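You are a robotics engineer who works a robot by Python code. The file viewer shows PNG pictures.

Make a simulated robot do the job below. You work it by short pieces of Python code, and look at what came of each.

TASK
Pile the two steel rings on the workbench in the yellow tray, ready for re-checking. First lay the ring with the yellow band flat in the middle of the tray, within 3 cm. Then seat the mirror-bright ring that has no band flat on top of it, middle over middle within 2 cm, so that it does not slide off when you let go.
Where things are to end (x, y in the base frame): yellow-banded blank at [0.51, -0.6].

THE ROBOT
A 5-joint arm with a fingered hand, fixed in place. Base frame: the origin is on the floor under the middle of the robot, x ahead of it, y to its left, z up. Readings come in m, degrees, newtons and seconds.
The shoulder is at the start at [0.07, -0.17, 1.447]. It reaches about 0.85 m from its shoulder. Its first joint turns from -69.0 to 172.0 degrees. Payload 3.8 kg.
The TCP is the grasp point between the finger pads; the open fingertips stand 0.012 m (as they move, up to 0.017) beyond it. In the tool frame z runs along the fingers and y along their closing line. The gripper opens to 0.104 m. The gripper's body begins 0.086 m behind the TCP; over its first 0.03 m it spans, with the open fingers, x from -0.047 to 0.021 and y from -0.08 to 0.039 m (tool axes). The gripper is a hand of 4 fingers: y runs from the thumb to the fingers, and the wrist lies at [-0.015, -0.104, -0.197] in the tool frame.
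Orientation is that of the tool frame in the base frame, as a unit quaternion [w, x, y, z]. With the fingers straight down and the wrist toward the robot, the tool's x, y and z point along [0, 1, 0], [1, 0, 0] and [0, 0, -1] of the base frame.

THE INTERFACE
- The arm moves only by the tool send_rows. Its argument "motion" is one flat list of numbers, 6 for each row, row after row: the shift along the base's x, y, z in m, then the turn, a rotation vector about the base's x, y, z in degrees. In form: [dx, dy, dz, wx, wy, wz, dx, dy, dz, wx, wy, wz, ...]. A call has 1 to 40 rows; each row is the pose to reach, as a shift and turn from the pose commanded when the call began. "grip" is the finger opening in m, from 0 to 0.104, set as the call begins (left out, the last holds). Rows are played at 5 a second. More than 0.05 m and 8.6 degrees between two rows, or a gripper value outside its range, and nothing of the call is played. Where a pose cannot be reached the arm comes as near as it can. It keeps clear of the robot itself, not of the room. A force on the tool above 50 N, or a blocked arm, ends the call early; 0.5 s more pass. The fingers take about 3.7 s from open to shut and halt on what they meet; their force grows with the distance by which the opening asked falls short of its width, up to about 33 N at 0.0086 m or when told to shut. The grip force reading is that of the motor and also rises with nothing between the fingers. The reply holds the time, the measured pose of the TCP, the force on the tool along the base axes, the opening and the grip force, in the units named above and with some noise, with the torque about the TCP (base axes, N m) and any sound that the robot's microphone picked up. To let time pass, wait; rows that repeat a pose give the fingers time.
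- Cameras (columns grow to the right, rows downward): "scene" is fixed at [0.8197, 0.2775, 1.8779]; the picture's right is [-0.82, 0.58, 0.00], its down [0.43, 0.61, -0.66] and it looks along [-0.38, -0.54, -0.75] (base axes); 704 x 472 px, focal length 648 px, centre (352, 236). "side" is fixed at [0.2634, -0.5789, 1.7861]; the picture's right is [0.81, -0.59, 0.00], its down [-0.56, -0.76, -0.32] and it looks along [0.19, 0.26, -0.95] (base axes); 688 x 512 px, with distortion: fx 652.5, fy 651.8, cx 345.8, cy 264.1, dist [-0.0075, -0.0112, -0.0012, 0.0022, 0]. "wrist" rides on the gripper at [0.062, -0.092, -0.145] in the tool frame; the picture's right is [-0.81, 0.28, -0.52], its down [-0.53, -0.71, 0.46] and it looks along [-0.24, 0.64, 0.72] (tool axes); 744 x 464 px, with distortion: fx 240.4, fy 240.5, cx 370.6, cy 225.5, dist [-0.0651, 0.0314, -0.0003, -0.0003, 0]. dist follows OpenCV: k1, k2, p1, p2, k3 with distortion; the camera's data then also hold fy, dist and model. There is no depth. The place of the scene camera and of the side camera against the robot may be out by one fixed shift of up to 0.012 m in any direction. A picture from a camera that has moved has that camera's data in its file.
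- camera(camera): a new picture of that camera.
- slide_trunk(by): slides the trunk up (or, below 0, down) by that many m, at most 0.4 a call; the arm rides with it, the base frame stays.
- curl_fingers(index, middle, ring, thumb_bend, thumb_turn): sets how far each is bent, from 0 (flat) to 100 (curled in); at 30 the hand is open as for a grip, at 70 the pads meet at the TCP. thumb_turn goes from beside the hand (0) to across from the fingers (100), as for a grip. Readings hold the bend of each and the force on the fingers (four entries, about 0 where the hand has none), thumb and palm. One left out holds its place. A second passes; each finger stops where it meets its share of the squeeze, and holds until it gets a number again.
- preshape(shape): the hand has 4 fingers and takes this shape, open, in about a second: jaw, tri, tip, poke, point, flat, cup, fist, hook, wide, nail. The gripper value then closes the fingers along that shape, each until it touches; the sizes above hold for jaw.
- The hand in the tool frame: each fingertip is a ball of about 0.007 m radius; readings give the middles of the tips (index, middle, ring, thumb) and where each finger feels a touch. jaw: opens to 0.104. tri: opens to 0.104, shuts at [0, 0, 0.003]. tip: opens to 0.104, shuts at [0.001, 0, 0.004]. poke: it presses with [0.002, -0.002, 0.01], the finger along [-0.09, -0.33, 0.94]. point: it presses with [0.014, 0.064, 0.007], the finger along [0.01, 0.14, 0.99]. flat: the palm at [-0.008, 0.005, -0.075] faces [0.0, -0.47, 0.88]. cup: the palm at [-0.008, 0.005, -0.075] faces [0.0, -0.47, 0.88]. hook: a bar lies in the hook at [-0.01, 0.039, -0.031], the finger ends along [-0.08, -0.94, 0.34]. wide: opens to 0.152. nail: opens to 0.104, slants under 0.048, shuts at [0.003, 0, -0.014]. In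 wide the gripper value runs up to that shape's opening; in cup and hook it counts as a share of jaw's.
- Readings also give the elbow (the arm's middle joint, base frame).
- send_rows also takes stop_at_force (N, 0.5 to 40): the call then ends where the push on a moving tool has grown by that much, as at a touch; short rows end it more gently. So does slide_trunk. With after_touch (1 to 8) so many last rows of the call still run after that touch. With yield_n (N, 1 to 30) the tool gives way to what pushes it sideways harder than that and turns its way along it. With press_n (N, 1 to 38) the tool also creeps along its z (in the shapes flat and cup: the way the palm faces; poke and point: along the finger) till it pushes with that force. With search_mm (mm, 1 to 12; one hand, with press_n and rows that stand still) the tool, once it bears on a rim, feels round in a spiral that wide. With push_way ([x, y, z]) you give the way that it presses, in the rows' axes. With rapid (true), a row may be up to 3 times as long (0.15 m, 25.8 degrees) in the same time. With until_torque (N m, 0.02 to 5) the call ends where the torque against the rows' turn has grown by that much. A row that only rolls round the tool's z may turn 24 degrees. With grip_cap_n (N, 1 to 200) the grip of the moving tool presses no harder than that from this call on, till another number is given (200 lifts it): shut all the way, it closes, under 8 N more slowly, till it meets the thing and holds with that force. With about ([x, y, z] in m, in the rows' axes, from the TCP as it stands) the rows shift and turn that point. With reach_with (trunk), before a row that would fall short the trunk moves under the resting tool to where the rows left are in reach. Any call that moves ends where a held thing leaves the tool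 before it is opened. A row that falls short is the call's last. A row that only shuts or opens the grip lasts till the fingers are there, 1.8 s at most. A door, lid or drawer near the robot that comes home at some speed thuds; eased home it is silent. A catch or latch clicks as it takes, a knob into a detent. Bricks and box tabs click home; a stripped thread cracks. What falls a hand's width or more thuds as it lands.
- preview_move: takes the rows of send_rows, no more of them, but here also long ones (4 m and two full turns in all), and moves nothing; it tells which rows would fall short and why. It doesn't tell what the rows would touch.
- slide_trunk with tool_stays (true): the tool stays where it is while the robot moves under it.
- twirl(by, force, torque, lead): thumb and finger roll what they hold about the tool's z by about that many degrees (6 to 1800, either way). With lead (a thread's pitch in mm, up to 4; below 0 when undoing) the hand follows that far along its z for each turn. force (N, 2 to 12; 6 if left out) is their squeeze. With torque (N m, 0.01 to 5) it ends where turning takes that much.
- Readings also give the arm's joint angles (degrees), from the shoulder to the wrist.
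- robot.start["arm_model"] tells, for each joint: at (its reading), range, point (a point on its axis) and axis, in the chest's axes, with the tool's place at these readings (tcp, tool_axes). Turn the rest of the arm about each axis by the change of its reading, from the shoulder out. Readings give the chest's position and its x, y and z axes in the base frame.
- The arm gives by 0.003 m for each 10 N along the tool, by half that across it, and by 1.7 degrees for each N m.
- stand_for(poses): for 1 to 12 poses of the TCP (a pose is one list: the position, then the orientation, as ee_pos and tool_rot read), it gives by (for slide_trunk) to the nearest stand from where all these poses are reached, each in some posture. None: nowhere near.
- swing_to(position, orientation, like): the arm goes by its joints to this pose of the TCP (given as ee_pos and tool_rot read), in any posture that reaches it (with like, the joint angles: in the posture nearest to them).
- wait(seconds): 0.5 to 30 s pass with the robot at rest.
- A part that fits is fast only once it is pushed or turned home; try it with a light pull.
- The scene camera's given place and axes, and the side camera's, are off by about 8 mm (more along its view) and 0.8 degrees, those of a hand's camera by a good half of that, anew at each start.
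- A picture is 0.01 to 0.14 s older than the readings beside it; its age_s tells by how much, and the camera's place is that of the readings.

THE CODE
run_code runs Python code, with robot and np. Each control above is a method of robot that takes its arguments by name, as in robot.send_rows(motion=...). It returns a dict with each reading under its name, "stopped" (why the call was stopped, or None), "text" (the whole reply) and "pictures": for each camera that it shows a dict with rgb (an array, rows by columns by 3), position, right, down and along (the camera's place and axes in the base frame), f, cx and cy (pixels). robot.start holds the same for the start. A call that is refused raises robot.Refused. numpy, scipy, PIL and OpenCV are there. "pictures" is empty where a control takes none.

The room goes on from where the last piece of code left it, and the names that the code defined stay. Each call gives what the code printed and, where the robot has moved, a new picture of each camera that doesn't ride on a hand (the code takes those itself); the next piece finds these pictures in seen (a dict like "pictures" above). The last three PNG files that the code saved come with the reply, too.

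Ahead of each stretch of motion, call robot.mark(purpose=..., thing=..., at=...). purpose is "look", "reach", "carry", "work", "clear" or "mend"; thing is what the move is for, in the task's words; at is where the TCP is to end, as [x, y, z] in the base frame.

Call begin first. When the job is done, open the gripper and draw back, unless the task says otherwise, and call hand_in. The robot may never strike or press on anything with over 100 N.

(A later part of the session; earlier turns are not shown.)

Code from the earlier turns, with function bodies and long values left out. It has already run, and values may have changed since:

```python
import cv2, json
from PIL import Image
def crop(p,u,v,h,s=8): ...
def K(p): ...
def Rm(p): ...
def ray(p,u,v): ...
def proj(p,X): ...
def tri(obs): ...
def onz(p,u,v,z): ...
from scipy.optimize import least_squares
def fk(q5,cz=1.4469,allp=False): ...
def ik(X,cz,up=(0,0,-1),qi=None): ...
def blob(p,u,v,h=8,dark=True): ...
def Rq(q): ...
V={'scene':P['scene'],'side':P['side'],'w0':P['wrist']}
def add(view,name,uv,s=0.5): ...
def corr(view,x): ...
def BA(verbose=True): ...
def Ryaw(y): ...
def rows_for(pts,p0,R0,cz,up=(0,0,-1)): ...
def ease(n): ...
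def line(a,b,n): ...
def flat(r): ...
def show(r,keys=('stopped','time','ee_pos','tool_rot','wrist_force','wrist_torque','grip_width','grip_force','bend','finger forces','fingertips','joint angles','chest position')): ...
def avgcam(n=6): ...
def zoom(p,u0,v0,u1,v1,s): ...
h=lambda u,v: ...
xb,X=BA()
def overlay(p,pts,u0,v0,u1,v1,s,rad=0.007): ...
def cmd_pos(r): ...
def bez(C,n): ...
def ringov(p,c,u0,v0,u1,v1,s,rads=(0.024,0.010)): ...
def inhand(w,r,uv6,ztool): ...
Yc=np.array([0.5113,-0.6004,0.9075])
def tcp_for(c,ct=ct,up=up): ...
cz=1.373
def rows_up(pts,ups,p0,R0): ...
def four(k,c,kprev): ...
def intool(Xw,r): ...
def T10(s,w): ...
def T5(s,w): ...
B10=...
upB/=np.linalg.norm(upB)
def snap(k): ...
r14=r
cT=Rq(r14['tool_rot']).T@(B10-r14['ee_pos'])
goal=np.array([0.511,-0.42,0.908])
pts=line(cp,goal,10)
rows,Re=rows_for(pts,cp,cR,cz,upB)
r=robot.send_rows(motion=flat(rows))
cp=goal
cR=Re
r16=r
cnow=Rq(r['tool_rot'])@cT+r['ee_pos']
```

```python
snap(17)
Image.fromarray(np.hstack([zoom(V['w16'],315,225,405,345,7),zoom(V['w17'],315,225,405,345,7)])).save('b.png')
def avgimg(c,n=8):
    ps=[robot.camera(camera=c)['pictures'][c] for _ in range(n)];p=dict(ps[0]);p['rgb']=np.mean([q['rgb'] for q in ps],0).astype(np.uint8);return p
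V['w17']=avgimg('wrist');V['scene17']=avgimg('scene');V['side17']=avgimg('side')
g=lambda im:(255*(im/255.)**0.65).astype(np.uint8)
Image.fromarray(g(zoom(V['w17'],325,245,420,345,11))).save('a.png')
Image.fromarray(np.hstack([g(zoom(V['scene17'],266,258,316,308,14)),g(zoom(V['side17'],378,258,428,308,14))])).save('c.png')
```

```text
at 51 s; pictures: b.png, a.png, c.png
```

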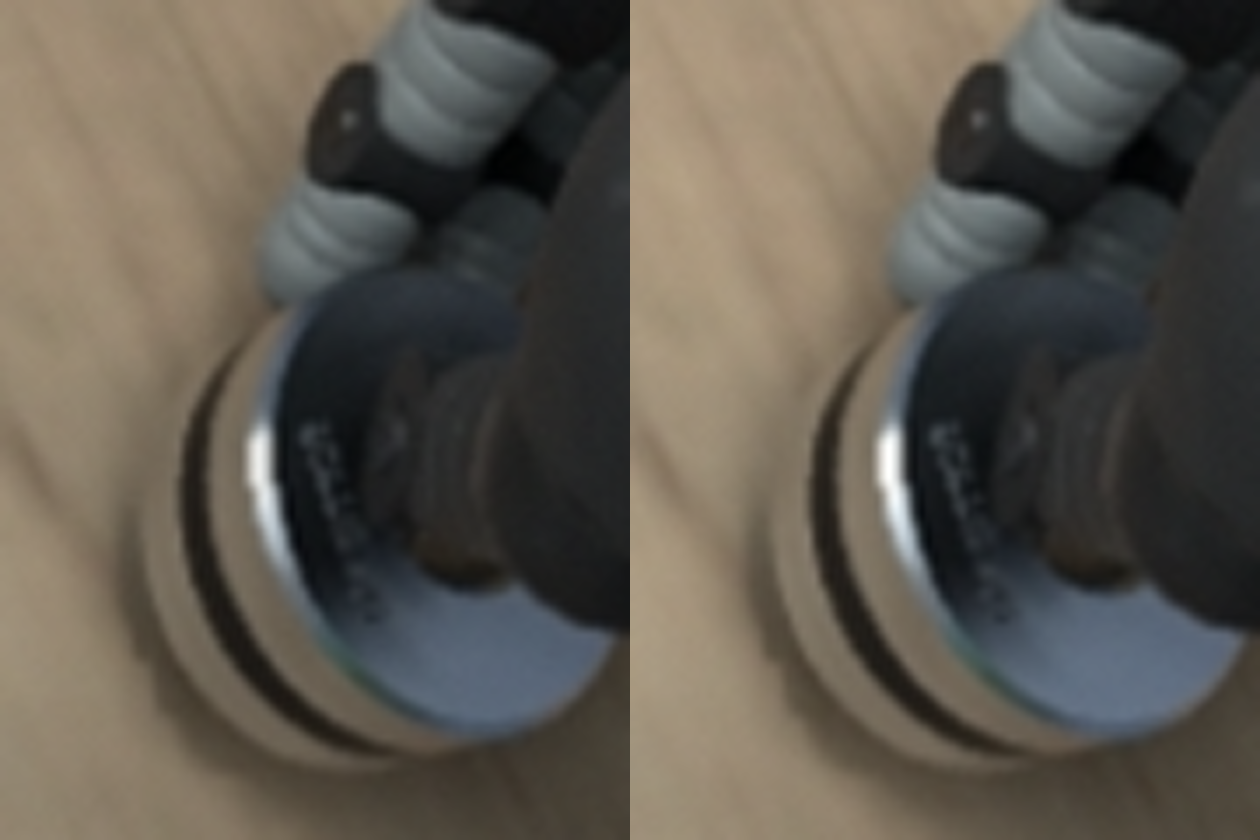

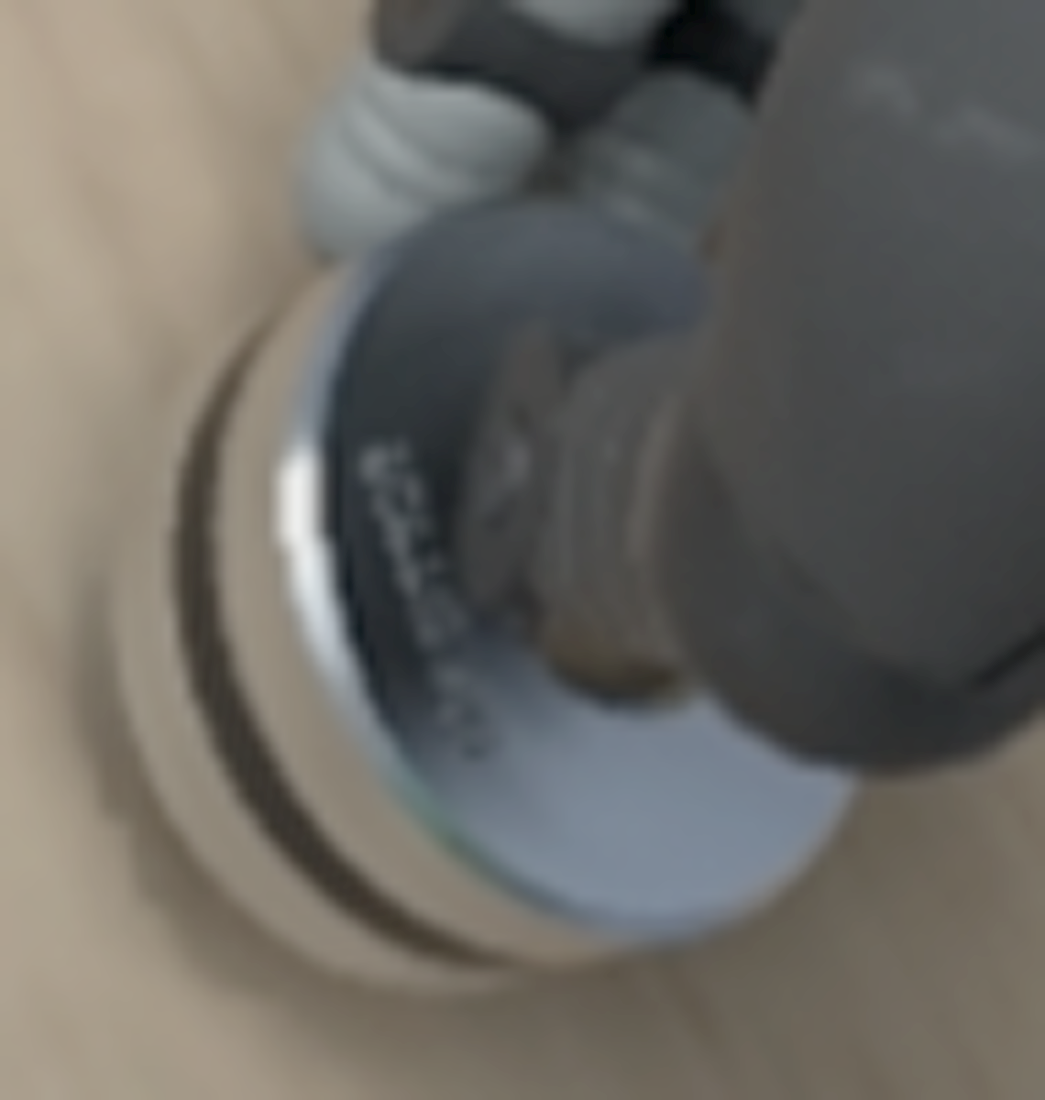

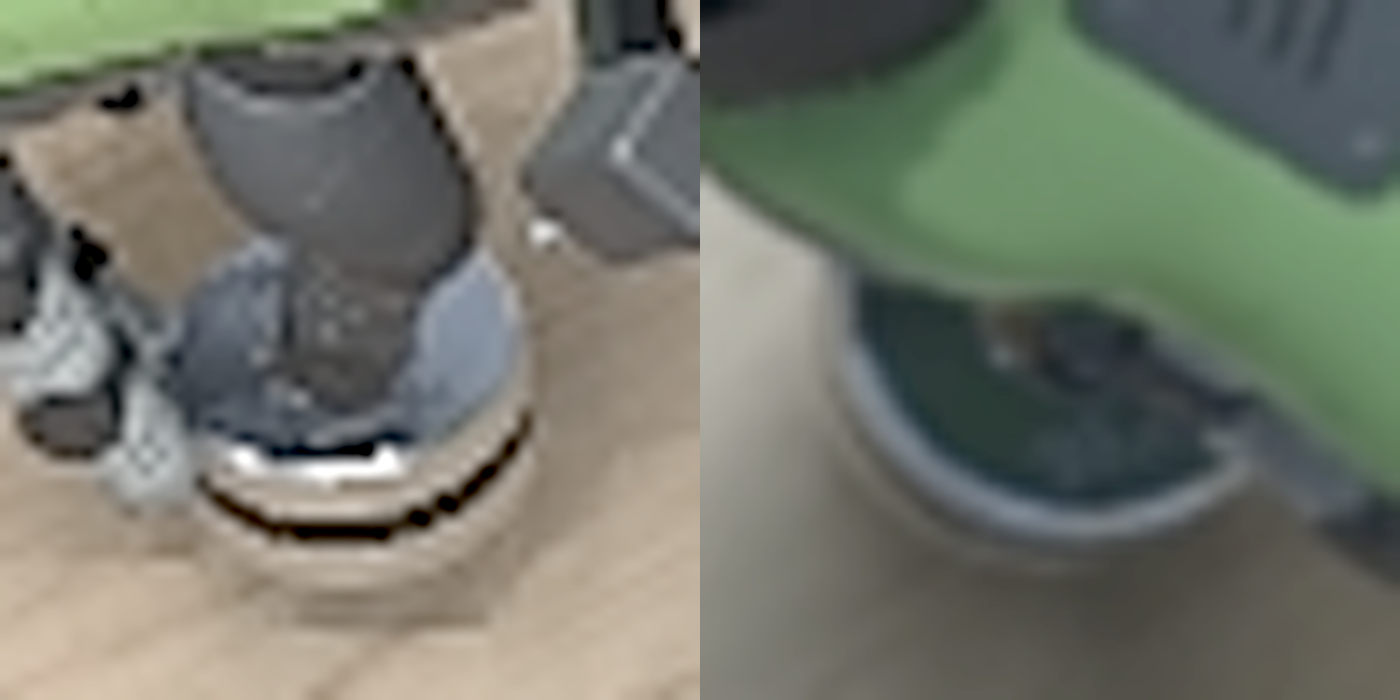

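```python
def circ(c,n,rad,d=0,N=360):
    n=n/np.linalg.norm(n);a=np.cross(n,[1,0,0]);a/=np.linalg.norm(a);b=np.cross(n,a);t=np.linspace(0,2*np.pi,N)
    return c-n*d+rad*(np.outer(np.cos(t),a)+np.outer(np.sin(t),b))
def fitring(E,c0):
    def res(x):
        n=np.array([x[3],x[4],1]);out=[]
        for p,uv,rad,d in E:
            C=proj(p,circ(x[:3],n,rad,d));ctr=C.mean(0)
            for q in uv:
                i=np.argmin(np.linalg.norm(C[:-1]-q,axis=1));t=C[i+1]-C[i];t/=np.linalg.norm(t);out.append(t[0]*(q-C[i])[1]-t[1]*(q-C[i])[0])
        return out
    s=least_squares(res,np.r_[c0,0,0],x_scale=[.001]*3+[.03]*2,diff_step=None)
    n=np.array([s.x[3],s.x[4],1]);print('rms',np.std(s.fun).round(2));return s.x[:3],n/np.linalg.norm(n)
pw=corr('w17',xb);W=lambda L:np.array(L)/11-.5+[325,245]
E=[(pw,W([(540,195),(440,212),(360,262),(308,365),(277,500),(297,630),(350,745),(430,845),(540,915),(660,945),(760,908),(830,830),(640,222)]),0.0237,0.0008),
   (pw,W([(250,350),(205,450),(195,550),(215,670),(265,780),(350,885),(450,950)]),0.024,0.012),
   (corr('scene17',xb),np.array([(220,500),(280,527),(340,532),(420,515),(490,470),(525,425)])/14-.5+[266,258],0.024,0.012),
   (corr('scene17',xb),np.array([(260,237),(200,285),(172,360),(250,468),(330,478),(400,465),(500,400),(526,340),(485,255)])/14-.5+[266,258],0.0237,0.0008),
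   (corr('side17',xb),np.array([(135,290),(150,380),(210,470),(300,528),(390,538),(480,510)])/14-.5+[378,258],0.0237,0.0008)]
c17,n17=fitring(E,cnow)
R16=Rq(r16['tool_rot']);nT=R16.T@n17;cT=R16.T@(c17-r16['ee_pos'])
print(c17,n17,np.degrees(np.arccos(n17[2])),'tool',cT,nT,'lowest',circ(c17,n17,0.024,0.024)[:,2].min())
for i in (0,1,3):
    v=np.array(r16['touch'][i])-cT;print(i,'depth',-v@nT,'rad',np.linalg.norm(v-(v@nT)*nT))
c1,n1=fitring(E[:2],cnow);print('wrist only',R16.T@(c1-r16['ee_pos']),R16.T@n1)
for zz in (0.932,0.96):
    p,q,e,yaw,R=tcp_for((0.5113,-0.6004,zz),cT,nT);print(p.round(4),q.round(1),round(e,4),round(yaw,1),'cam',(p+R@[0.062,-0.092,-0.145]).round(3),'wrist',(p+R@[-0.015,-0.104,-0.197]).round(3))
```

```text
rms 0.85
[ 0.49280408 -0.41040819  0.91434246] [-0.02416538 -0.04218491  0.99881753] 2.7865996919245695 tool [-0.00912142 -0.01790055 -0.00567536] [-0.0414097  -0.00248557 -0.99913916] lowest 0.889204060730802
0 depth 0.009165228708926674 rad 0.022886154914131436
1 depth 0.010225648169346116 rad 0.02337862583246343
3 depth 0.006023086013014857 rad 0.00833476761616969
rms 0.42
wrist only [-0.00808629 -0.01833914 -0.00725575] [-0.00875264  0.01187663 -0.99989116]
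[ 0.5248 -0.6151  0.9259] [ 33.9  38.3  44.8 -64.3  55.1] 0.0 -73.8 cam [ 0.564 -0.508  1.068] wrist [ 0.489 -0.518  1.124]
[ 0.5239 -0.6159  0.9539] [ 34.1  39.5  49.7 -71.1  57.3] 0.0 -77.3 cam [ 0.57  -0.512  1.096] wrist [ 0.494 -0.516  1.152]
at 51 s; pictures: none, as the robot has not moved
```

```python
def fitring(E,c0,starts=((0,0),(-.2,-.15),(.1,.1),(-.2,.1))):
    def res(x):
        n=np.array([x[3],x[4],1]);out=[]
        for p,uv,rad,d in E:
            C=proj(p,circ(x[:3],n,rad,d if d<0.005 else x[5]))
            for q in uv:
                i=np.argmin(np.linalg.norm(C[:-1]-q,axis=1));t=C[i+1]-C[i];t/=np.linalg.norm(t);out.append(t[0]*(q-C[i])[1]-t[1]*(q-C[i])[0])
        return np.array(out+[(x[5]-0.012)/0.002])
    best=None
    for s0 in starts:
        s=least_squares(res,np.r_[c0,s0,0.012],x_scale=[.001]*3+[.03]*2+[.001]);print(s.x.round(4),np.sqrt(np.mean(s.fun**2)).round(2))
        if best is None or s.cost<best.cost: best=s
    n=np.array([best.x[3],best.x[4],1]);print(best.fun.round(1));return best.x[:3],n/np.linalg.norm(n)
c17,n17=fitring(E,cnow)
c1,n1=fitring(E[:2],cnow);c2,n2=fitring(E[2:],cnow)
def ov3(p,c,n,u0,v0,u1,v1,s):
    im=g(zoom(p,u0,v0,u1,v1,s)).copy()
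    for rad,d,col in((0.0237,0.0008,(255,0,0)),(0.010,0,(255,0,0)),(0.024,0.012,(0,255,0)),(0.0237,0.0232,(0,0,255))):
        for u,v in (proj(p,circ(c,n,rad,d,60))+.5-[u0,v0])*s: cv2.circle(im,(int(u),int(v)),2,col,-1)
    return im
Image.fromarray(np.hstack([ov3(pw,c17,n17,322,245,422,345,7),ov3(corr('scene17',xb),c17,n17,266,258,316,308,14)])).save('a.png')
```

```text
[ 0.4929 -0.4102  0.9143 -0.026  -0.0571  0.0111] 0.83
[ 0.4929 -0.4102  0.9143 -0.026  -0.0571  0.0111] 0.83
[ 0.4929 -0.4102  0.9143 -0.026  -0.0571  0.0111] 0.83
[ 0.4929 -0.4102  0.9143 -0.026  -0.0571  0.0111] 0.83
[ 0.7  0.9  1.5  0.6  1.1  0.6  0.  -0.3 -0.6  0.5  0.5  0.2  0.3  0.8
  0.9  0.6  0.2 -0.3 -0.3  0.1 -1.  -1.  -1.  -0.8 -0.3  0.5  0.6  0.
 -0.8 -1.  -1.1 -1.  -0.   1.   1.3  0.9  1.3  1.5  1.7  1.3  0.4 -0.5]
[ 0.4936 -0.4085  0.9168  0.0033 -0.0713  0.0107] 0.3
[ 0.4936 -0.4085  0.9168  0.0033 -0.0713  0.0107] 0.3
[ 0.4936 -0.4085  0.9168  0.0033 -0.0713  0.0107] 0.3
[ 0.4936 -0.4085  0.9168  0.0033 -0.0714  0.0107] 0.3
[ 0.  -0.1  0.3 -0.5  0.3  0.3  0.  -0.1 -0.3  0.6  0.2 -0.3 -0.  -0.
  0.2  0.1 -0.1 -0.3 -0.3 -0.  -0.7]
[ 0.4906 -0.4109  0.9151 -0.0126 -0.0758  0.0116] 0.18
[ 0.4906 -0.4109  0.9151 -0.0126 -0.0758  0.0116] 0.18
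[ 0.4906 -0.4109  0.9151 -0.0121 -0.0764  0.0116] 0.18
[ 0.4906 -0.4109  0.9151 -0.0126 -0.0758  0.0116] 0.18
[ 0.2  0.1 -0.1 -0.2 -0.3 -0.   0.1  0.  -0.1  0.3  0.  -0.1  0.   0.2
 -0.1  0.   0.   0.1  0.3  0.1 -0.4 -0.2]
at 51 s; pictures: a.png
```

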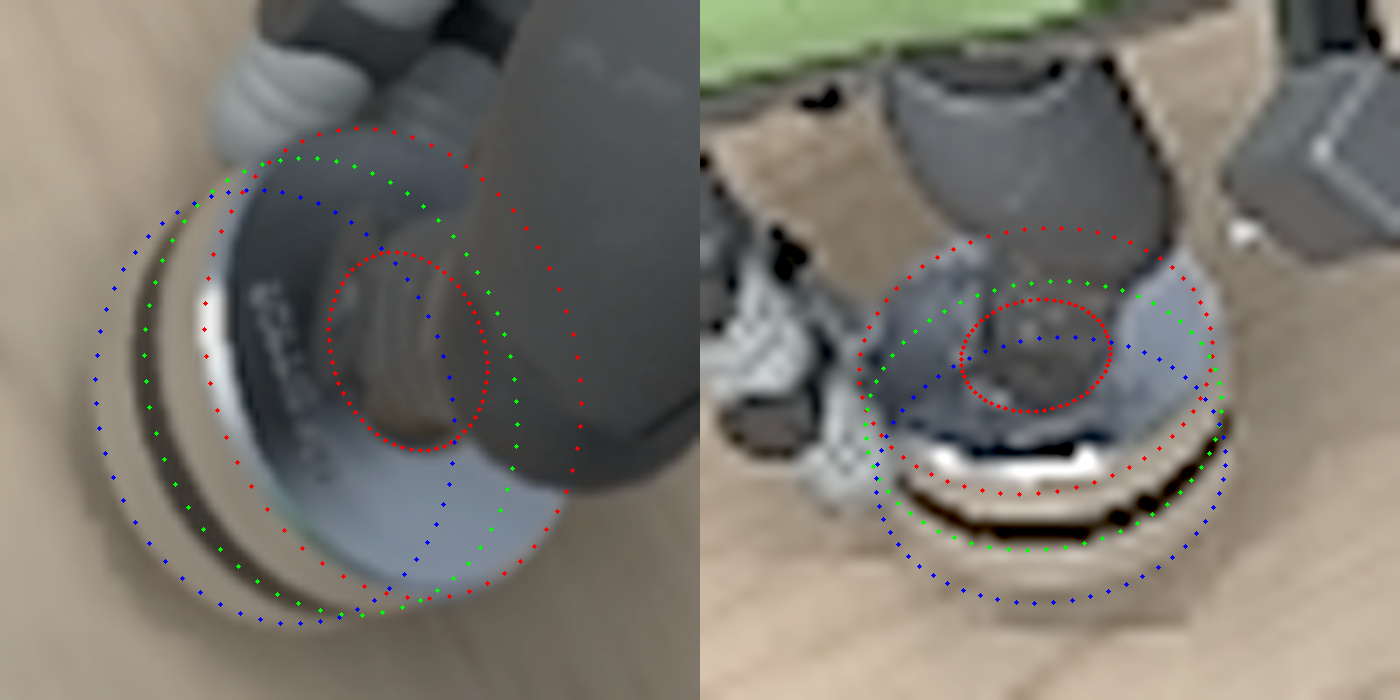

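```python
nm=(n1+n2);nm/=np.linalg.norm(nm);nT=R16.T@nm
cT=R16.T@((c1*0.35+c2*0.65)-r16['ee_pos']);print(cT,nT)
goal,q,e,yaw,R=tcp_for((Yc[0],Yc[1],0.940),cT,nT);print(goal,q,e,yaw)
n=16
pts=bez([cp,[*cp[:2],0.955],[*cp[:2],0.955],[*goal[:2],0.955],[*goal[:2],0.95],goal],n)
ups=[upB*(1-k)+nT*k for k in ease(n)]
rows,Re=rows_up(pts,ups,cp,cR);print(pts.round(3))
assert 'every row is in reach' in robot.preview_move(motion=flat(rows))['text']
robot.mark(purpose='carry',thing='mirror-bright ring',at=[float(goal[0]),float(goal[1]),float(goal[2]-0.0085)])
r=robot.send_rows(motion=flat(rows));show(r);cp=goal;cR=Re
V['w18']=avgimg('wrist');V['scene18']=avgimg('scene');V['side18']=avgimg('side');r18=r
Rn=Rq(r['tool_rot']);cnow=Rn@cT+r['ee_pos'];print(cnow,Rn@nT)
Image.fromarray(np.hstack([zoom(V['w17'],315,225,405,345,7),zoom(V['w18'],315,225,405,345,7)])).save('b.png')
Image.fromarray(np.hstack([ov3(corr('side18',xb),cnow,Rn@nT,485,355,535,405,14),ov3(corr('scene18',xb),cnow,Rn@nT,206,200,256,250,14)])).save('a.png')
```

```text
[-0.00986704 -0.01888119 -0.00698724] [-0.04416871  0.03462401 -0.99842391]
[ 0.52652559 -0.61540623  0.93324164] [ 31.37647544  38.89925211  49.3213564  -64.33955904  54.30172992] 1.7311233058148226e-06 -71.11405194662933
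rows 16 0.0204 3.02
[[ 0.511 -0.42   0.913]
 [ 0.511 -0.421  0.922]
 [ 0.511 -0.424  0.933]
 [ 0.512 -0.435  0.942]
 [ 0.513 -0.451  0.947]
 [ 0.515 -0.469  0.95 ]
 [ 0.516 -0.489  0.951]
 [ 0.518 -0.509  0.952]
 [ 0.52  -0.529  0.952]
 [ 0.521 -0.549  0.952]
 [ 0.523 -0.567  0.951]
 [ 0.524 -0.584  0.949]
 [ 0.525 -0.598  0.947]
 [ 0.526 -0.609  0.944]
 [ 0.526 -0.615  0.938]
 [ 0.527 -0.615  0.933]]
stopped None
time 55.5
ee_pos [0.5258, -0.615, 0.9332]
tool_rot [0.02, 0.986, 0.164, -0.018]
wrist_force [-0.1, -0.2, -2.7]
wrist_torque [-0.08, 0.0, -0.04]
grip_width 0.0024
grip_force 28.0
bend [68.0, 71.0, 100.0, 63.0, 98.0]
finger forces [17.7, 10.7, 0.0, 0.0, 27.2, 0.0]
fingertips [[0.0099, 0.0073, 0.0052], [-0.0077, 0.0042, 0.002], [-0.0249, -0.0038, -0.0658], [0.0072, -0.0156, 0.0036]]
joint angles [31.1, 38.9, 0.0, 50.2, 0.0, -64.9, 54.5]
chest position [0.0011, 0.0, 1.373]
tool z [-0.0289 -0.0454 -0.9986] yaw -71.1
{'touch': [[0.01, 0.0017, 0.0047], [-0.004, 0.0001, 0.0044], None, [0.0061, -0.0112, 0.003]]}
[ 0.51055139 -0.60001744  0.93995885] [-0.00164333 -0.00170794  0.99999719]
at 56 s; pictures: scene, side, b.png, a.png
```

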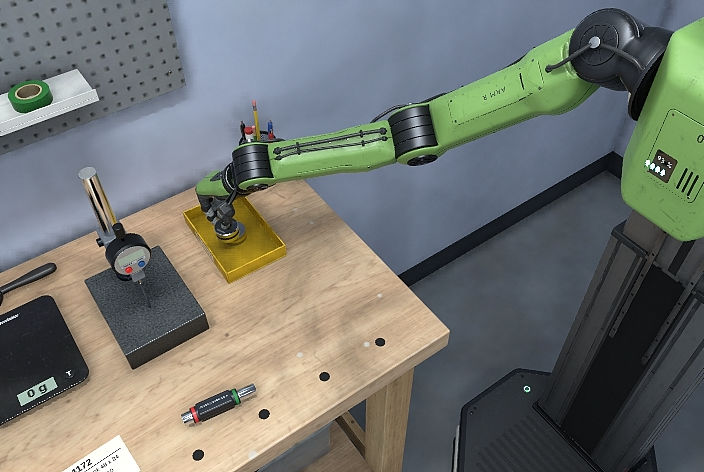

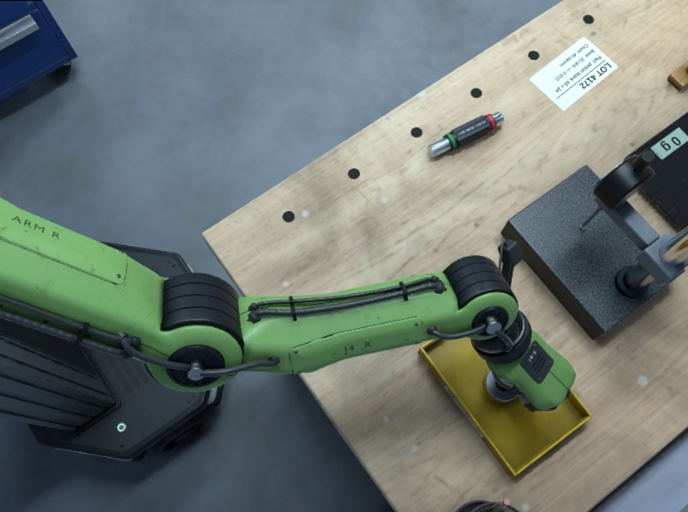

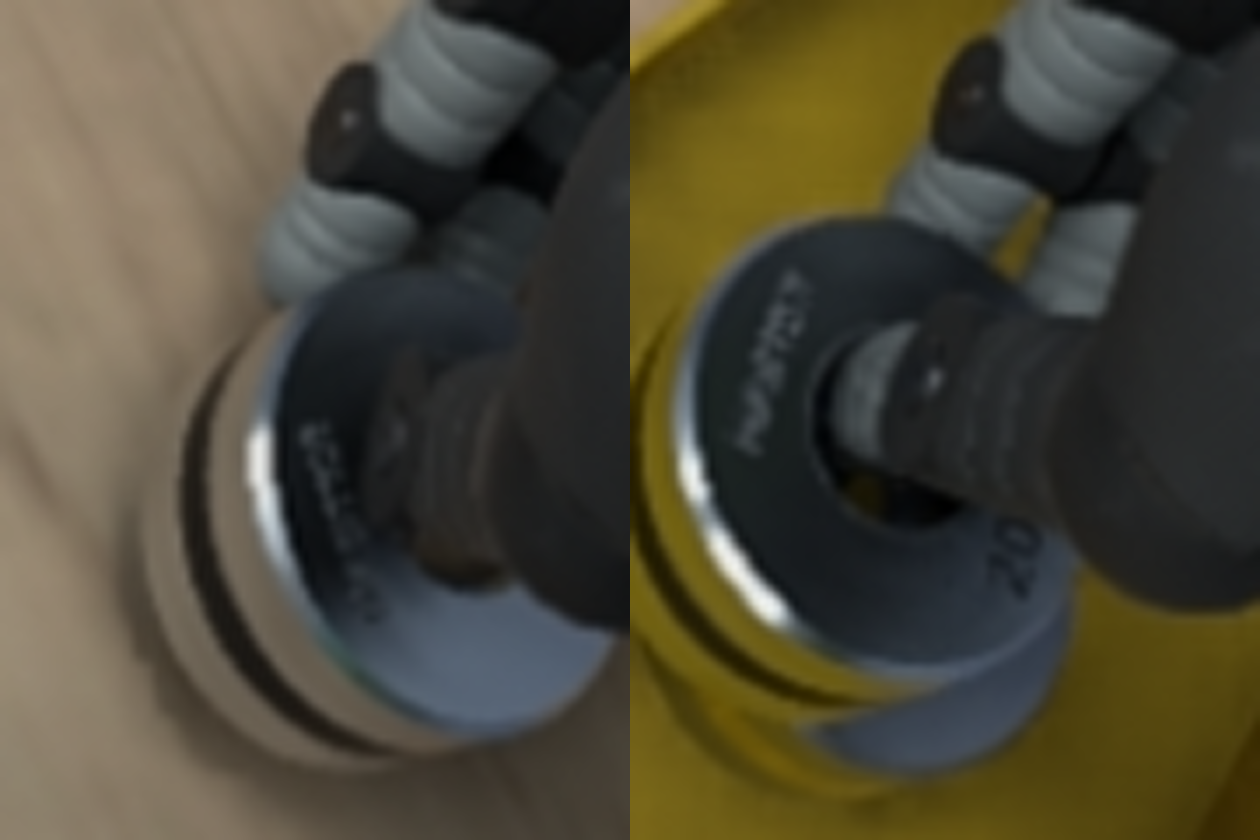

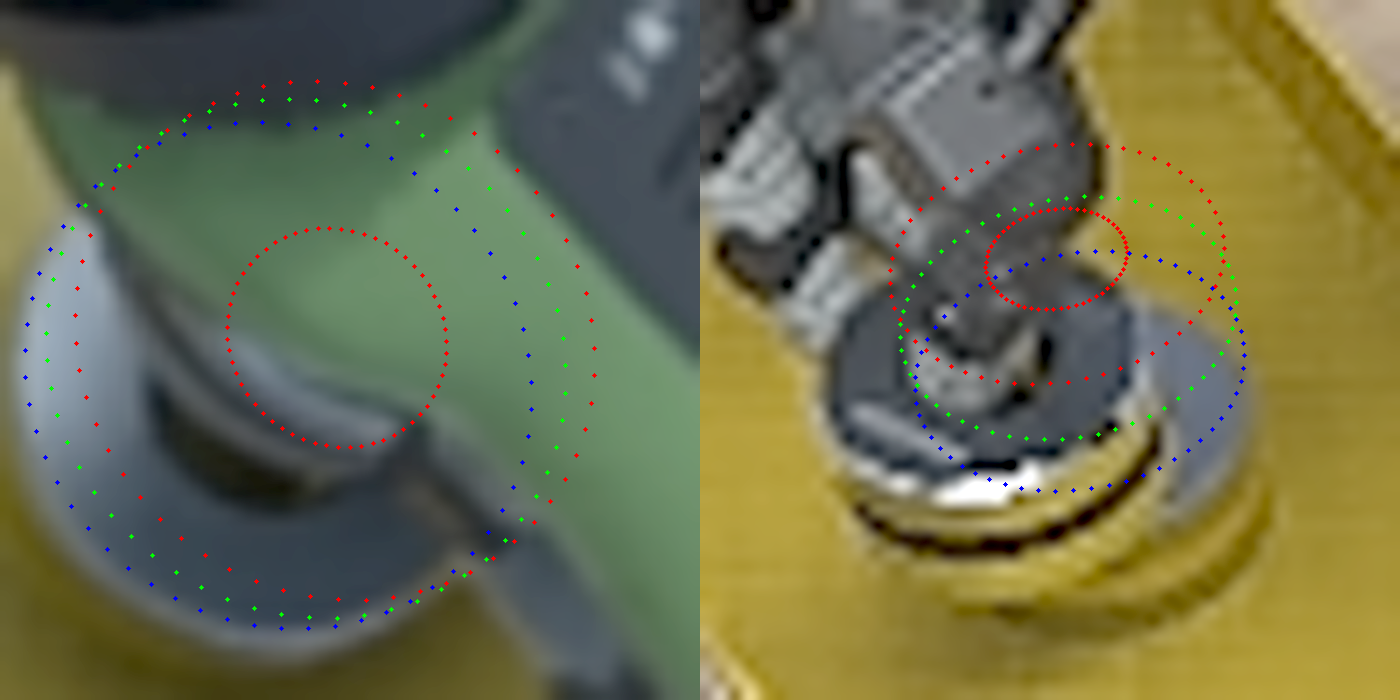

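```python
pw=corr('w18',xb);W=lambda L:(np.array(L)-[630,0])/7-.5+[315,225]
E=[(pw,W([(860,215),(790,222),(730,258),(688,325),(674,420),(692,510),(735,590),(800,648),(880,678),(960,680),(1030,635),(940,238),(1000,280)]),0.0237,0.0008),
   (pw,W([(660,345),(634,420),(640,520),(680,600),(740,663),(810,697)]),0.024,0.012),
   (corr('scene18',xb),(np.array([(865,510),(920,541),(990,548),(1060,535),(1120,498),(1152,450)])-[700,0])/14-.5+[206,200],0.024,0.012),
   (corr('scene18',xb),(np.array([(825,390),(850,315),(860,462),(970,497),(1070,470),(1135,400),(1135,315),(1085,265)])-[700,0])/14-.5+[206,200],0.0237,0.0008)]
Rn=Rq(r18['tool_rot'])
for EE in (E,E[:2]):
    c,nn=fitring(EE,cnow+[0.02,0.005,0],starts=((0,0),));print(c,nn,'tool',Rn.T@(c-r18['ee_pos']),Rn.T@nn,'lowest',circ(c,nn,0.024,0.024)[:,2].min())
w=robot.camera(camera='wrist')['pictures']['wrist']
Image.fromarray(np.hstack([ov3(pw,Yc,np.array([0,0,1.]),305,235,405,345,7),ov3(corr(('w',w),xb),c,nn,305,235,405,345,7)])).save('a.png')
```

```text
[ 0.5282 -0.5902  0.9349  0.0466 -0.0239  0.0101] 0.44
[-0.2  0.2  0.4  0.1 -0.1  0.1  0.5  0.3 -0.2  0.1 -0.8 -0.3 -0.3 -0.8
 -0.2  0.3  0.   0.  -0.3 -0.5 -0.3 -0.2  0.1  0.1 -0.2 -0.3  0.7 -1.
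 -0.6 -0.4 -0.5 -0.3  0.4 -0.9]
[ 0.5281939  -0.590188    0.93486918] [ 0.04653823 -0.023882    0.99863098] tool [ 0.01020135 -0.02262516 -0.00286133] [-0.00570978  0.07116137 -0.99744847] lowest 0.9096466448456372
[ 0.528  -0.5911  0.9332  0.0452 -0.0062  0.0105] 0.35
[ 0.   0.5  0.6  0.2 -0.2 -0.1  0.2  0.2 -0.1  0.5 -0.3 -0.2 -0.2 -0.7
 -0.3  0.1 -0.1 -0.  -0.1 -0.8]
[ 0.52795017 -0.5910501   0.93324295] [ 0.04512405 -0.00621184  0.99896208] tool [ 0.00976105 -0.02194369 -0.0011913 ] [-0.00135789  0.05400867 -0.99853954] lowest 0.9081746995002439
at 56 s; pictures: a.png
```

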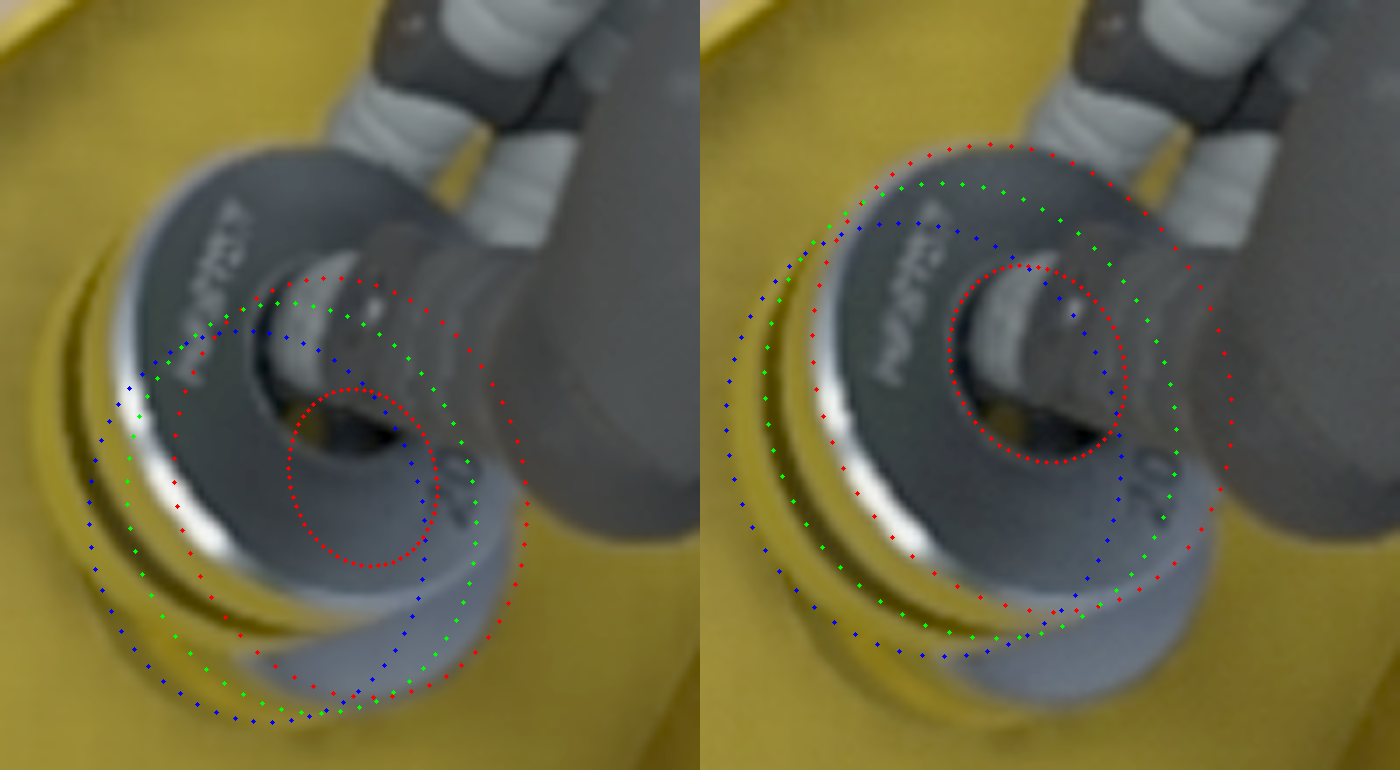

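```python
nT2=np.array([-0.004,0.06,-1]);nT2/=np.linalg.norm(nT2)
cT2=np.array([0.0035,-0.022,-0.0025])
s0=cp+cR@cT2;print(s0)
ks=[0.2,0.5,0.8,1,1,1,1,1,1,1];zs=[s0[2],s0[2],s0[2]-.0005,0.9335,0.932,0.931,0.930,0.929,0.928,0.927]
pts=[];ups=[]
for k,z in zip(ks,zs):
    u=nT*(1-k)+nT2*k;c=np.r_[s0[:2]*(1-k)+Yc[:2]*k,z];pts.append(tcp_for(c,cT2,u)[0]);ups.append(u)
rows,Re=rows_up(pts,ups,cp,cR)
assert 'every row is in reach' in robot.preview_move(motion=flat(rows))['text']
robot.mark(purpose='carry',thing='mirror-bright ring',at=[float(v) for v in pts[5]])
r=robot.send_rows(motion=flat(rows),stop_at_force=3);show(r)
V['w19']=avgimg('wrist',3);V['scene19']=avgimg('scene',3);V['side19']=avgimg('side',3);r19=r
Z=np.array([0,0,1.])
Image.fromarray(np.hstack([zoom(V['w18'],305,225,405,345,7),zoom(V['w19'],305,225,405,345,7)])).save('b.png')
Image.fromarray(np.hstack([ov3(corr('side19',xb),Yc+[0,0,.023],Z,480,355,530,405,14),ov3(corr('scene19',xb),Yc+[0,0,.023],Z,206,200,256,250,14)])).save('a.png')
```

```text
[ 0.5227874  -0.59336014  0.93482141]
rows 10 0.0046 1.71
stopped stopped in row 8: the force on the tool changed by as much as was asked; the commanded pose now lies on the row's line, as far along as the tool got
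time 57.6
ee_pos [0.5132, -0.6225, 0.9314]
tool_rot [0.03, 0.992, 0.124, 0.003]
wrist_force [-0.9, -0.1, -2.2]
wrist_torque [-0.05, -0.03, -0.04]
grip_width 0.0013
grip_force 28.1
bend [72.0, 67.0, 100.0, 64.0, 100.0]
finger forces [11.3, 15.1, 0.0, 0.1, 26.8, 0.1]
fingertips [[0.0081, -0.001, 0.0018], [-0.0054, 0.0106, 0.0045], [-0.0249, -0.0038, -0.0658], [-0.0118, -0.012, 0.0001]]
joint angles [27.5, 40.1, 0.0, 53.4, 0.0, -65.6, 61.5]
chest position [0.0009, 0.0001, 1.373]
tool z [ 0.0134 -0.0588 -0.9982] yaw -75.7
{'touch': [[0.0056, -0.0031, 0.0019], [-0.0072, 0.0071, 0.0032], None, [-0.008, -0.0093, 0.0016]]}
at 58 s; pictures: scene, side, b.png, a.png
```

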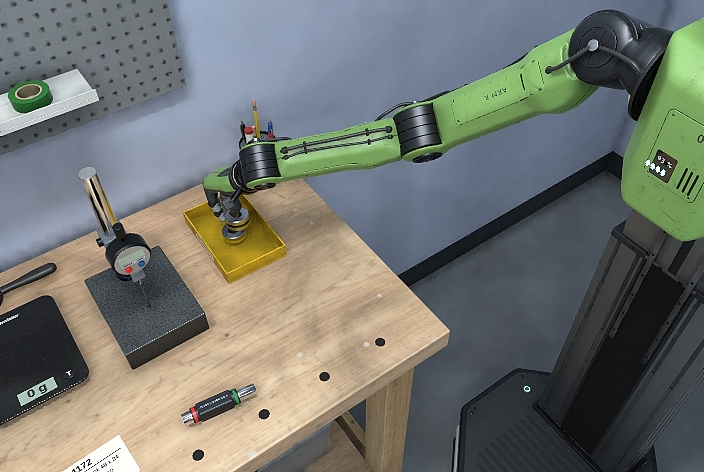

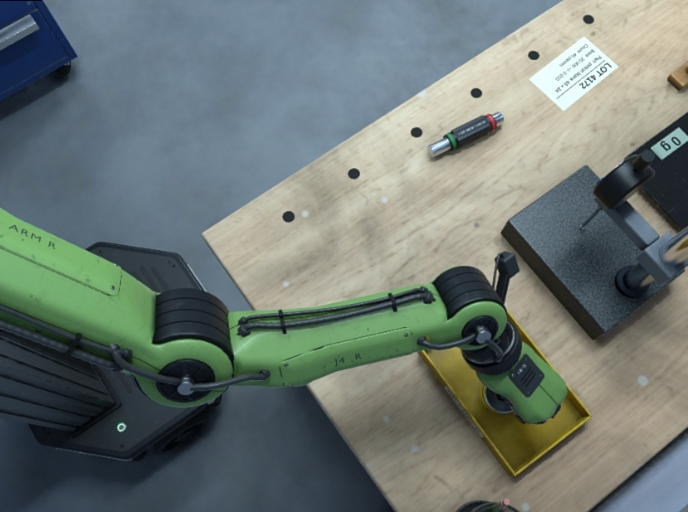

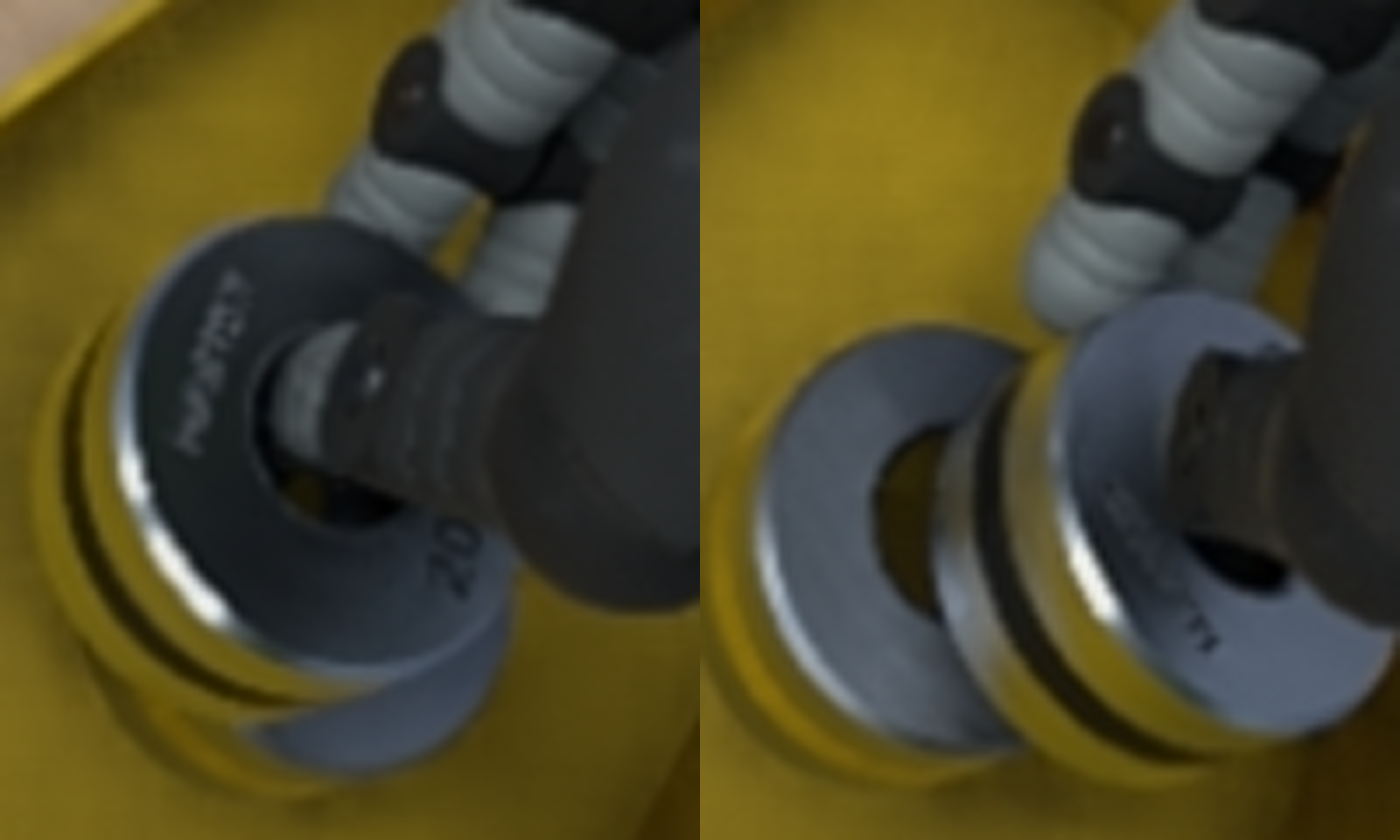

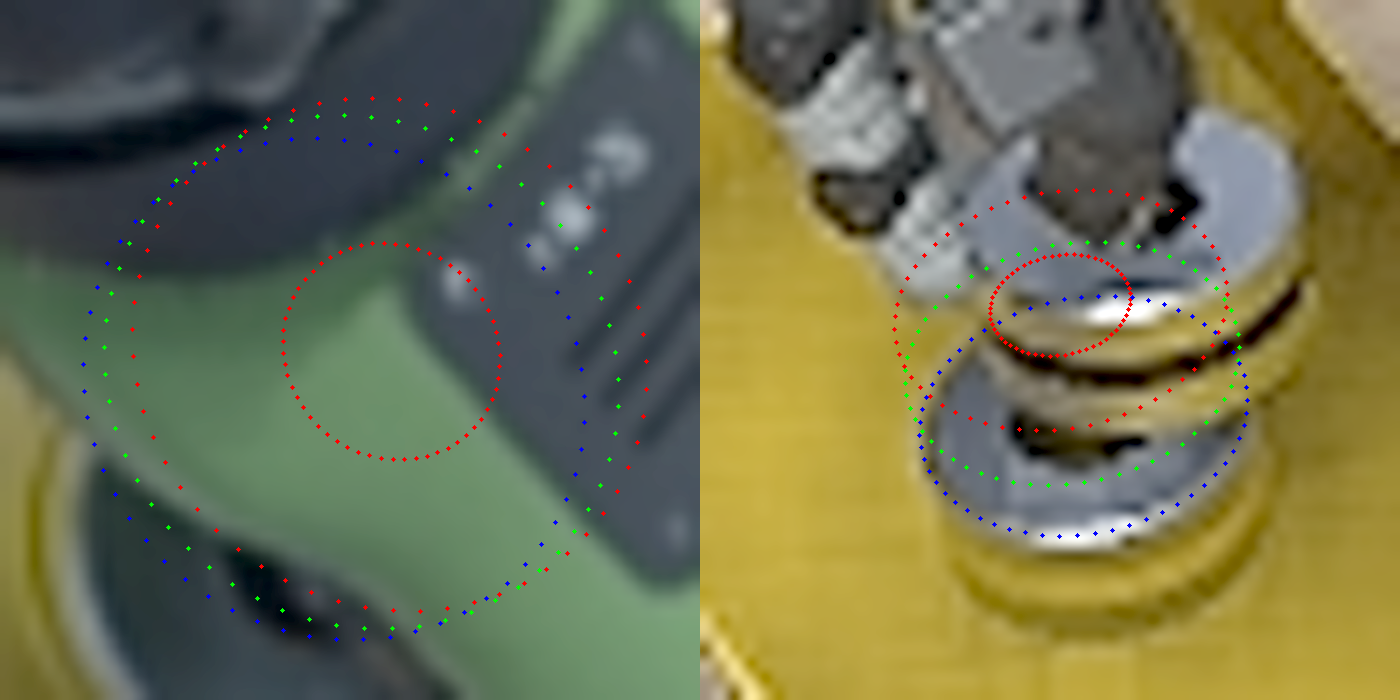

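```python
pw=corr('w19',xb);W=lambda L:(np.array(L)-[700,0])/7-.5+[305,225]
E=[(pw,W([(1190,290),(1120,308),(1075,350),(1050,430),(1055,520),(1090,610),(1140,672),(1200,718),(1270,738),(1340,718),(1388,660),(1260,305)]),0.0237,0.0008),
   (pw,W([(1005,385),(987,450),(996,540),(1030,630),(1080,697),(1140,742),(1190,756)]),0.024,0.012),
   (corr('scene19',xb),(np.array([(1000,345),(1060,372),(1130,376),(1200,360),(1260,328),(1298,290)])-[700,0])/14-.5+[206,200],0.024,0.012),
   (corr('scene19',xb),(np.array([(965,240),(1020,305),(1120,323),(1210,295),(1280,240),(1298,180),(1270,130),(1215,108),(1030,142)])-[700,0])/14-.5+[206,200],0.0237,0.0008)]
Rn=Rq(r19['tool_rot'])
for EE in (E[:2],E):
    c,nn=fitring(EE,np.array([0.495,-0.607,0.934]),starts=((0,0),));print(c,nn,'tool',Rn.T@(c-r19['ee_pos']),Rn.T@nn,'lowest',circ(c,nn,0.024,0.022)[:,2].min())
print('tips',(np.array(r['fingertips'])@Rn.T+r['ee_pos']).round(4))
EY=[(pw,W([(920,323),(850,345),(795,400),(757,490),(762,590),(805,675),(870,735),(950,758),(1010,342)]),0.0237,0.0008)]
print(fitring(EY,Yc,starts=((0,0),)))
w=robot.camera(camera='wrist')['pictures']['wrist']
Image.fromarray(np.hstack([ov3(pw,Yc,Z,305,235,405,345,7),ov3(corr(('w',w),xb),c,nn,315,235,415,345,7)])).save('a.png')
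cR=Rn;print('cmd',cmd_pos(r))
```

```text
[ 0.495  -0.6103  0.9322 -0.0372 -0.0571  0.011 ] 0.51
[-0.6 -0.8 -0.2 -0.1  0.1  0.2 -0.1  0.1  0.4  0.3  0.2  0.3  1.4  0.9
 -0.2 -0.5 -0.5 -0.3 -0.4 -0.5]
[ 0.49501371 -0.610276    0.93224158] [-0.03709652 -0.05692817  0.99768884] tool [-0.01461969 -0.01624481 -0.00180174] [-0.0514501   0.10606296 -0.99302746] lowest 0.9086617148163754
[ 0.4949 -0.6103  0.9323 -0.0306 -0.0578  0.0111] 0.45
[-0.5 -0.7 -0.2 -0.1  0.2  0.3 -0.   0.2  0.4  0.2 -0.   0.3  1.5  0.9
 -0.2 -0.5 -0.5 -0.3 -0.5  0.2  0.  -0.1 -0.2 -0.   0.4 -0.2 -0.2 -0.
 -0.3  0.   0.6  0.8  0.3 -0.4 -0.4]
[ 0.49494868 -0.61029835  0.93226649] [-0.03050136 -0.05766549  0.99786991] tool [-0.01468826 -0.01623767 -0.00182616] [-0.04523953  0.10840796 -0.99307658] lowest 0.90874771654369
tips [[ 0.5208 -0.6196  0.9295]
 [ 0.5106 -0.6343  0.9276]
 [ 0.4873 -0.6211  0.9969]
 [ 0.4988 -0.6138  0.9306]]
[ 0.5114 -0.6015  0.9041 -0.0636  0.056   0.012 ] 0.13
[ 0.1  0.1 -0.3  0.1  0.2 -0.2  0.   0.  -0.1  0. ]
(array([ 0.51135501, -0.60148706,  0.90405349]), array([-0.06334513,  0.05581839,  0.99642948]))
cmd [ 0.51306826 -0.62228015  0.93050772]
at 58 s; pictures: scene, side, a.png
```

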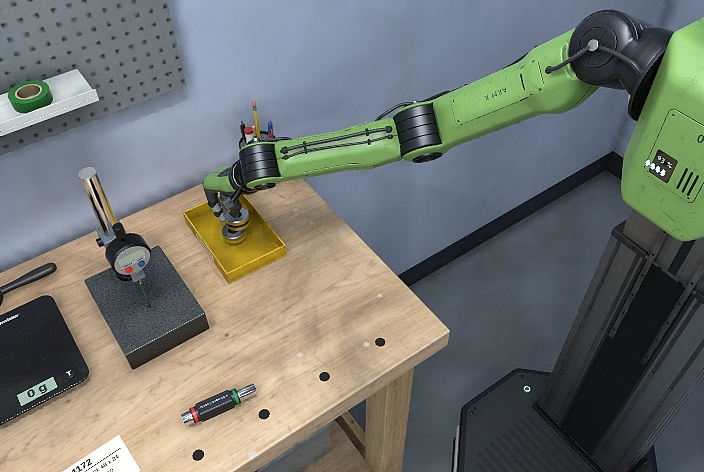

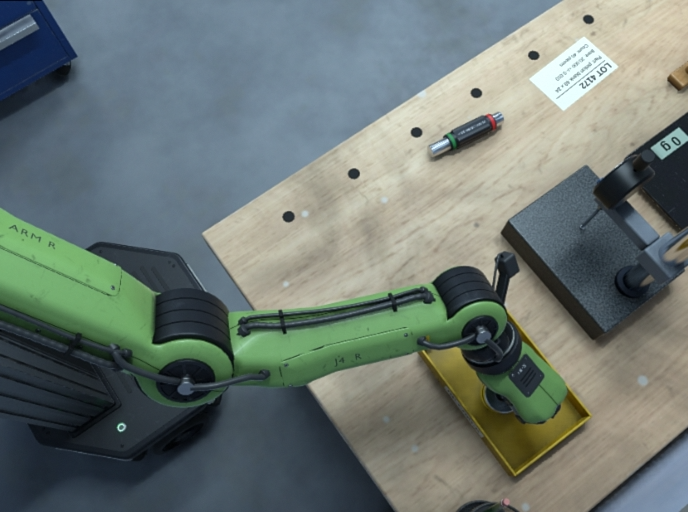

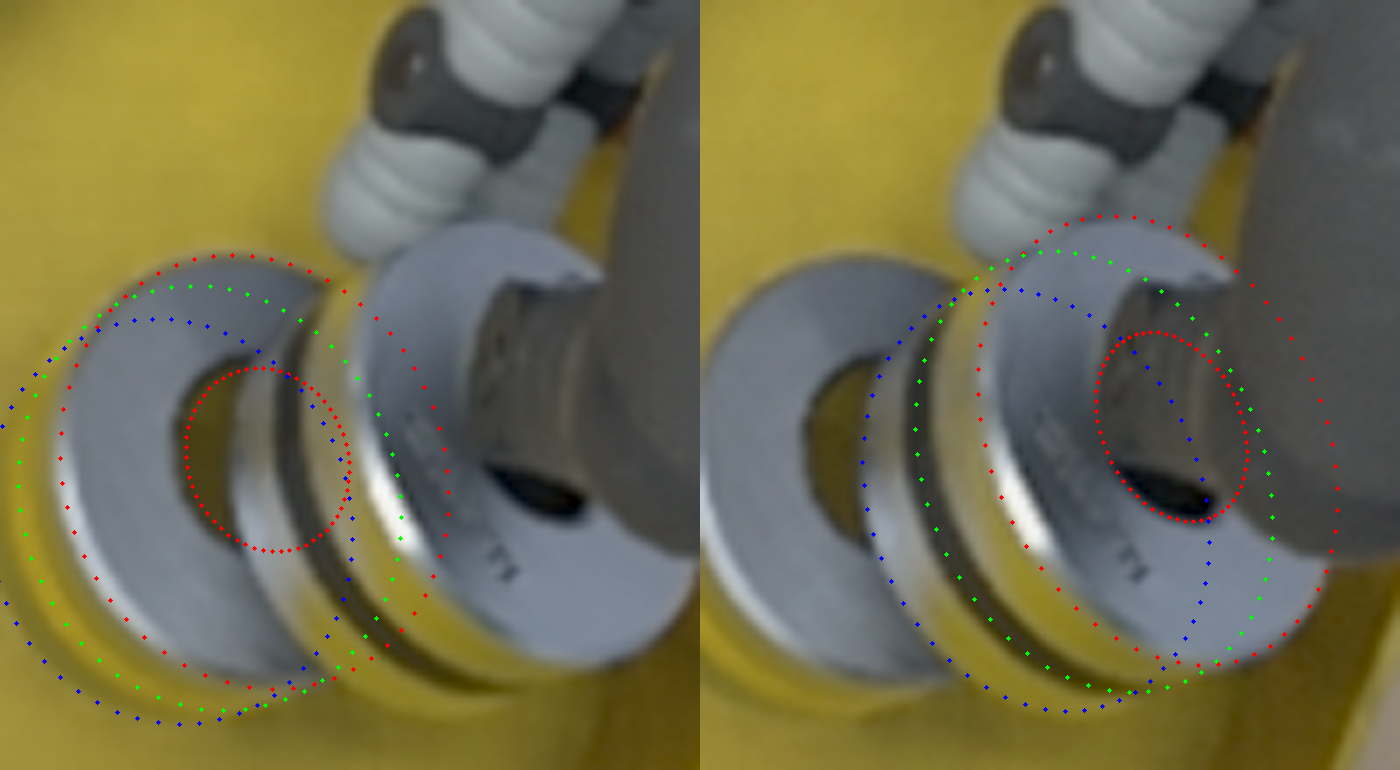

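```python
cp=np.array([0.5131,-0.6224,0.931]);U,_,Vt=np.linalg.svd(ik(cp,cz,nT2)[3]);cR=U@Vt
pts=[cp+np.array([0.0034*k,0.0009*k,-z/1000]) for k,z in ((.5,.7),(1,1.3),(1,2),(1,2.7),(1,3.3),(1,3.3),(1,3.3))]
rows,Re=rows_for(pts,cp,cR,cz,nT2)
robot.mark(purpose='carry',thing='mirror-bright ring',at=[float(v) for v in pts[-1]])
r=robot.send_rows(motion=flat(rows),grip_cap_n=9);show(r);print(r.get('mean force'));cp=pts[-1];cR=Re
V['w20']=avgimg('wrist',3);V['scene20']=avgimg('scene',3);V['side20']=avgimg('side',3);r20=r
Image.fromarray(np.hstack([ov3(corr('w20',xb),Yc+[0,0,.023],Z,305,225,405,345,7),zoom(V['w20'],305,225,405,345,7)])).save('b.png')
Image.fromarray(np.hstack([ov3(corr('side20',xb),Yc+[0,0,.023],Z,480,355,530,405,14),ov3(corr('scene20',xb),Yc+[0,0,.023],Z,206,200,256,250,14)])).save('a.png')
```

```text
rows 7 max step 0.0019 0.52 end yaw -74.5 q [ 28.1  39.8  51.7 -63.8  60.1]
stopped None
time 59.2
ee_pos [0.518, -0.6214, 0.9299]
tool_rot [0.031, 0.99, 0.136, 0.004]
wrist_force [0.0, 0.3, 3.5]
wrist_torque [0.0, -0.01, -0.03]
grip_width 0.0056
grip_force 9.0
bend [68.0, 71.0, 100.0, 64.0, 100.0]
finger forces [7.1, 2.8, 0.1, 0.0, 9.3, 0.1]
fingertips [[0.0091, 0.0062, 0.0052], [-0.0079, 0.0054, 0.0026], [-0.0249, -0.0038, -0.0658], [0.0035, -0.0161, 0.0031]]
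joint angles [28.0, 39.8, 0.0, 52.5, 0.0, -64.2, 60.1]
chest position [-0.0007, 0.0008, 1.373]
tool z [ 0.0164 -0.0603 -0.998 ] yaw -74.4
{'touch': [[0.0088, 0.0016, 0.0051], [-0.0056, 0.0007, 0.0018], None, [0.0039, -0.0105, 0.0031]]}
[0.71, -0.49, 3.09]
at 59 s; pictures: scene, side, b.png, a.png
```

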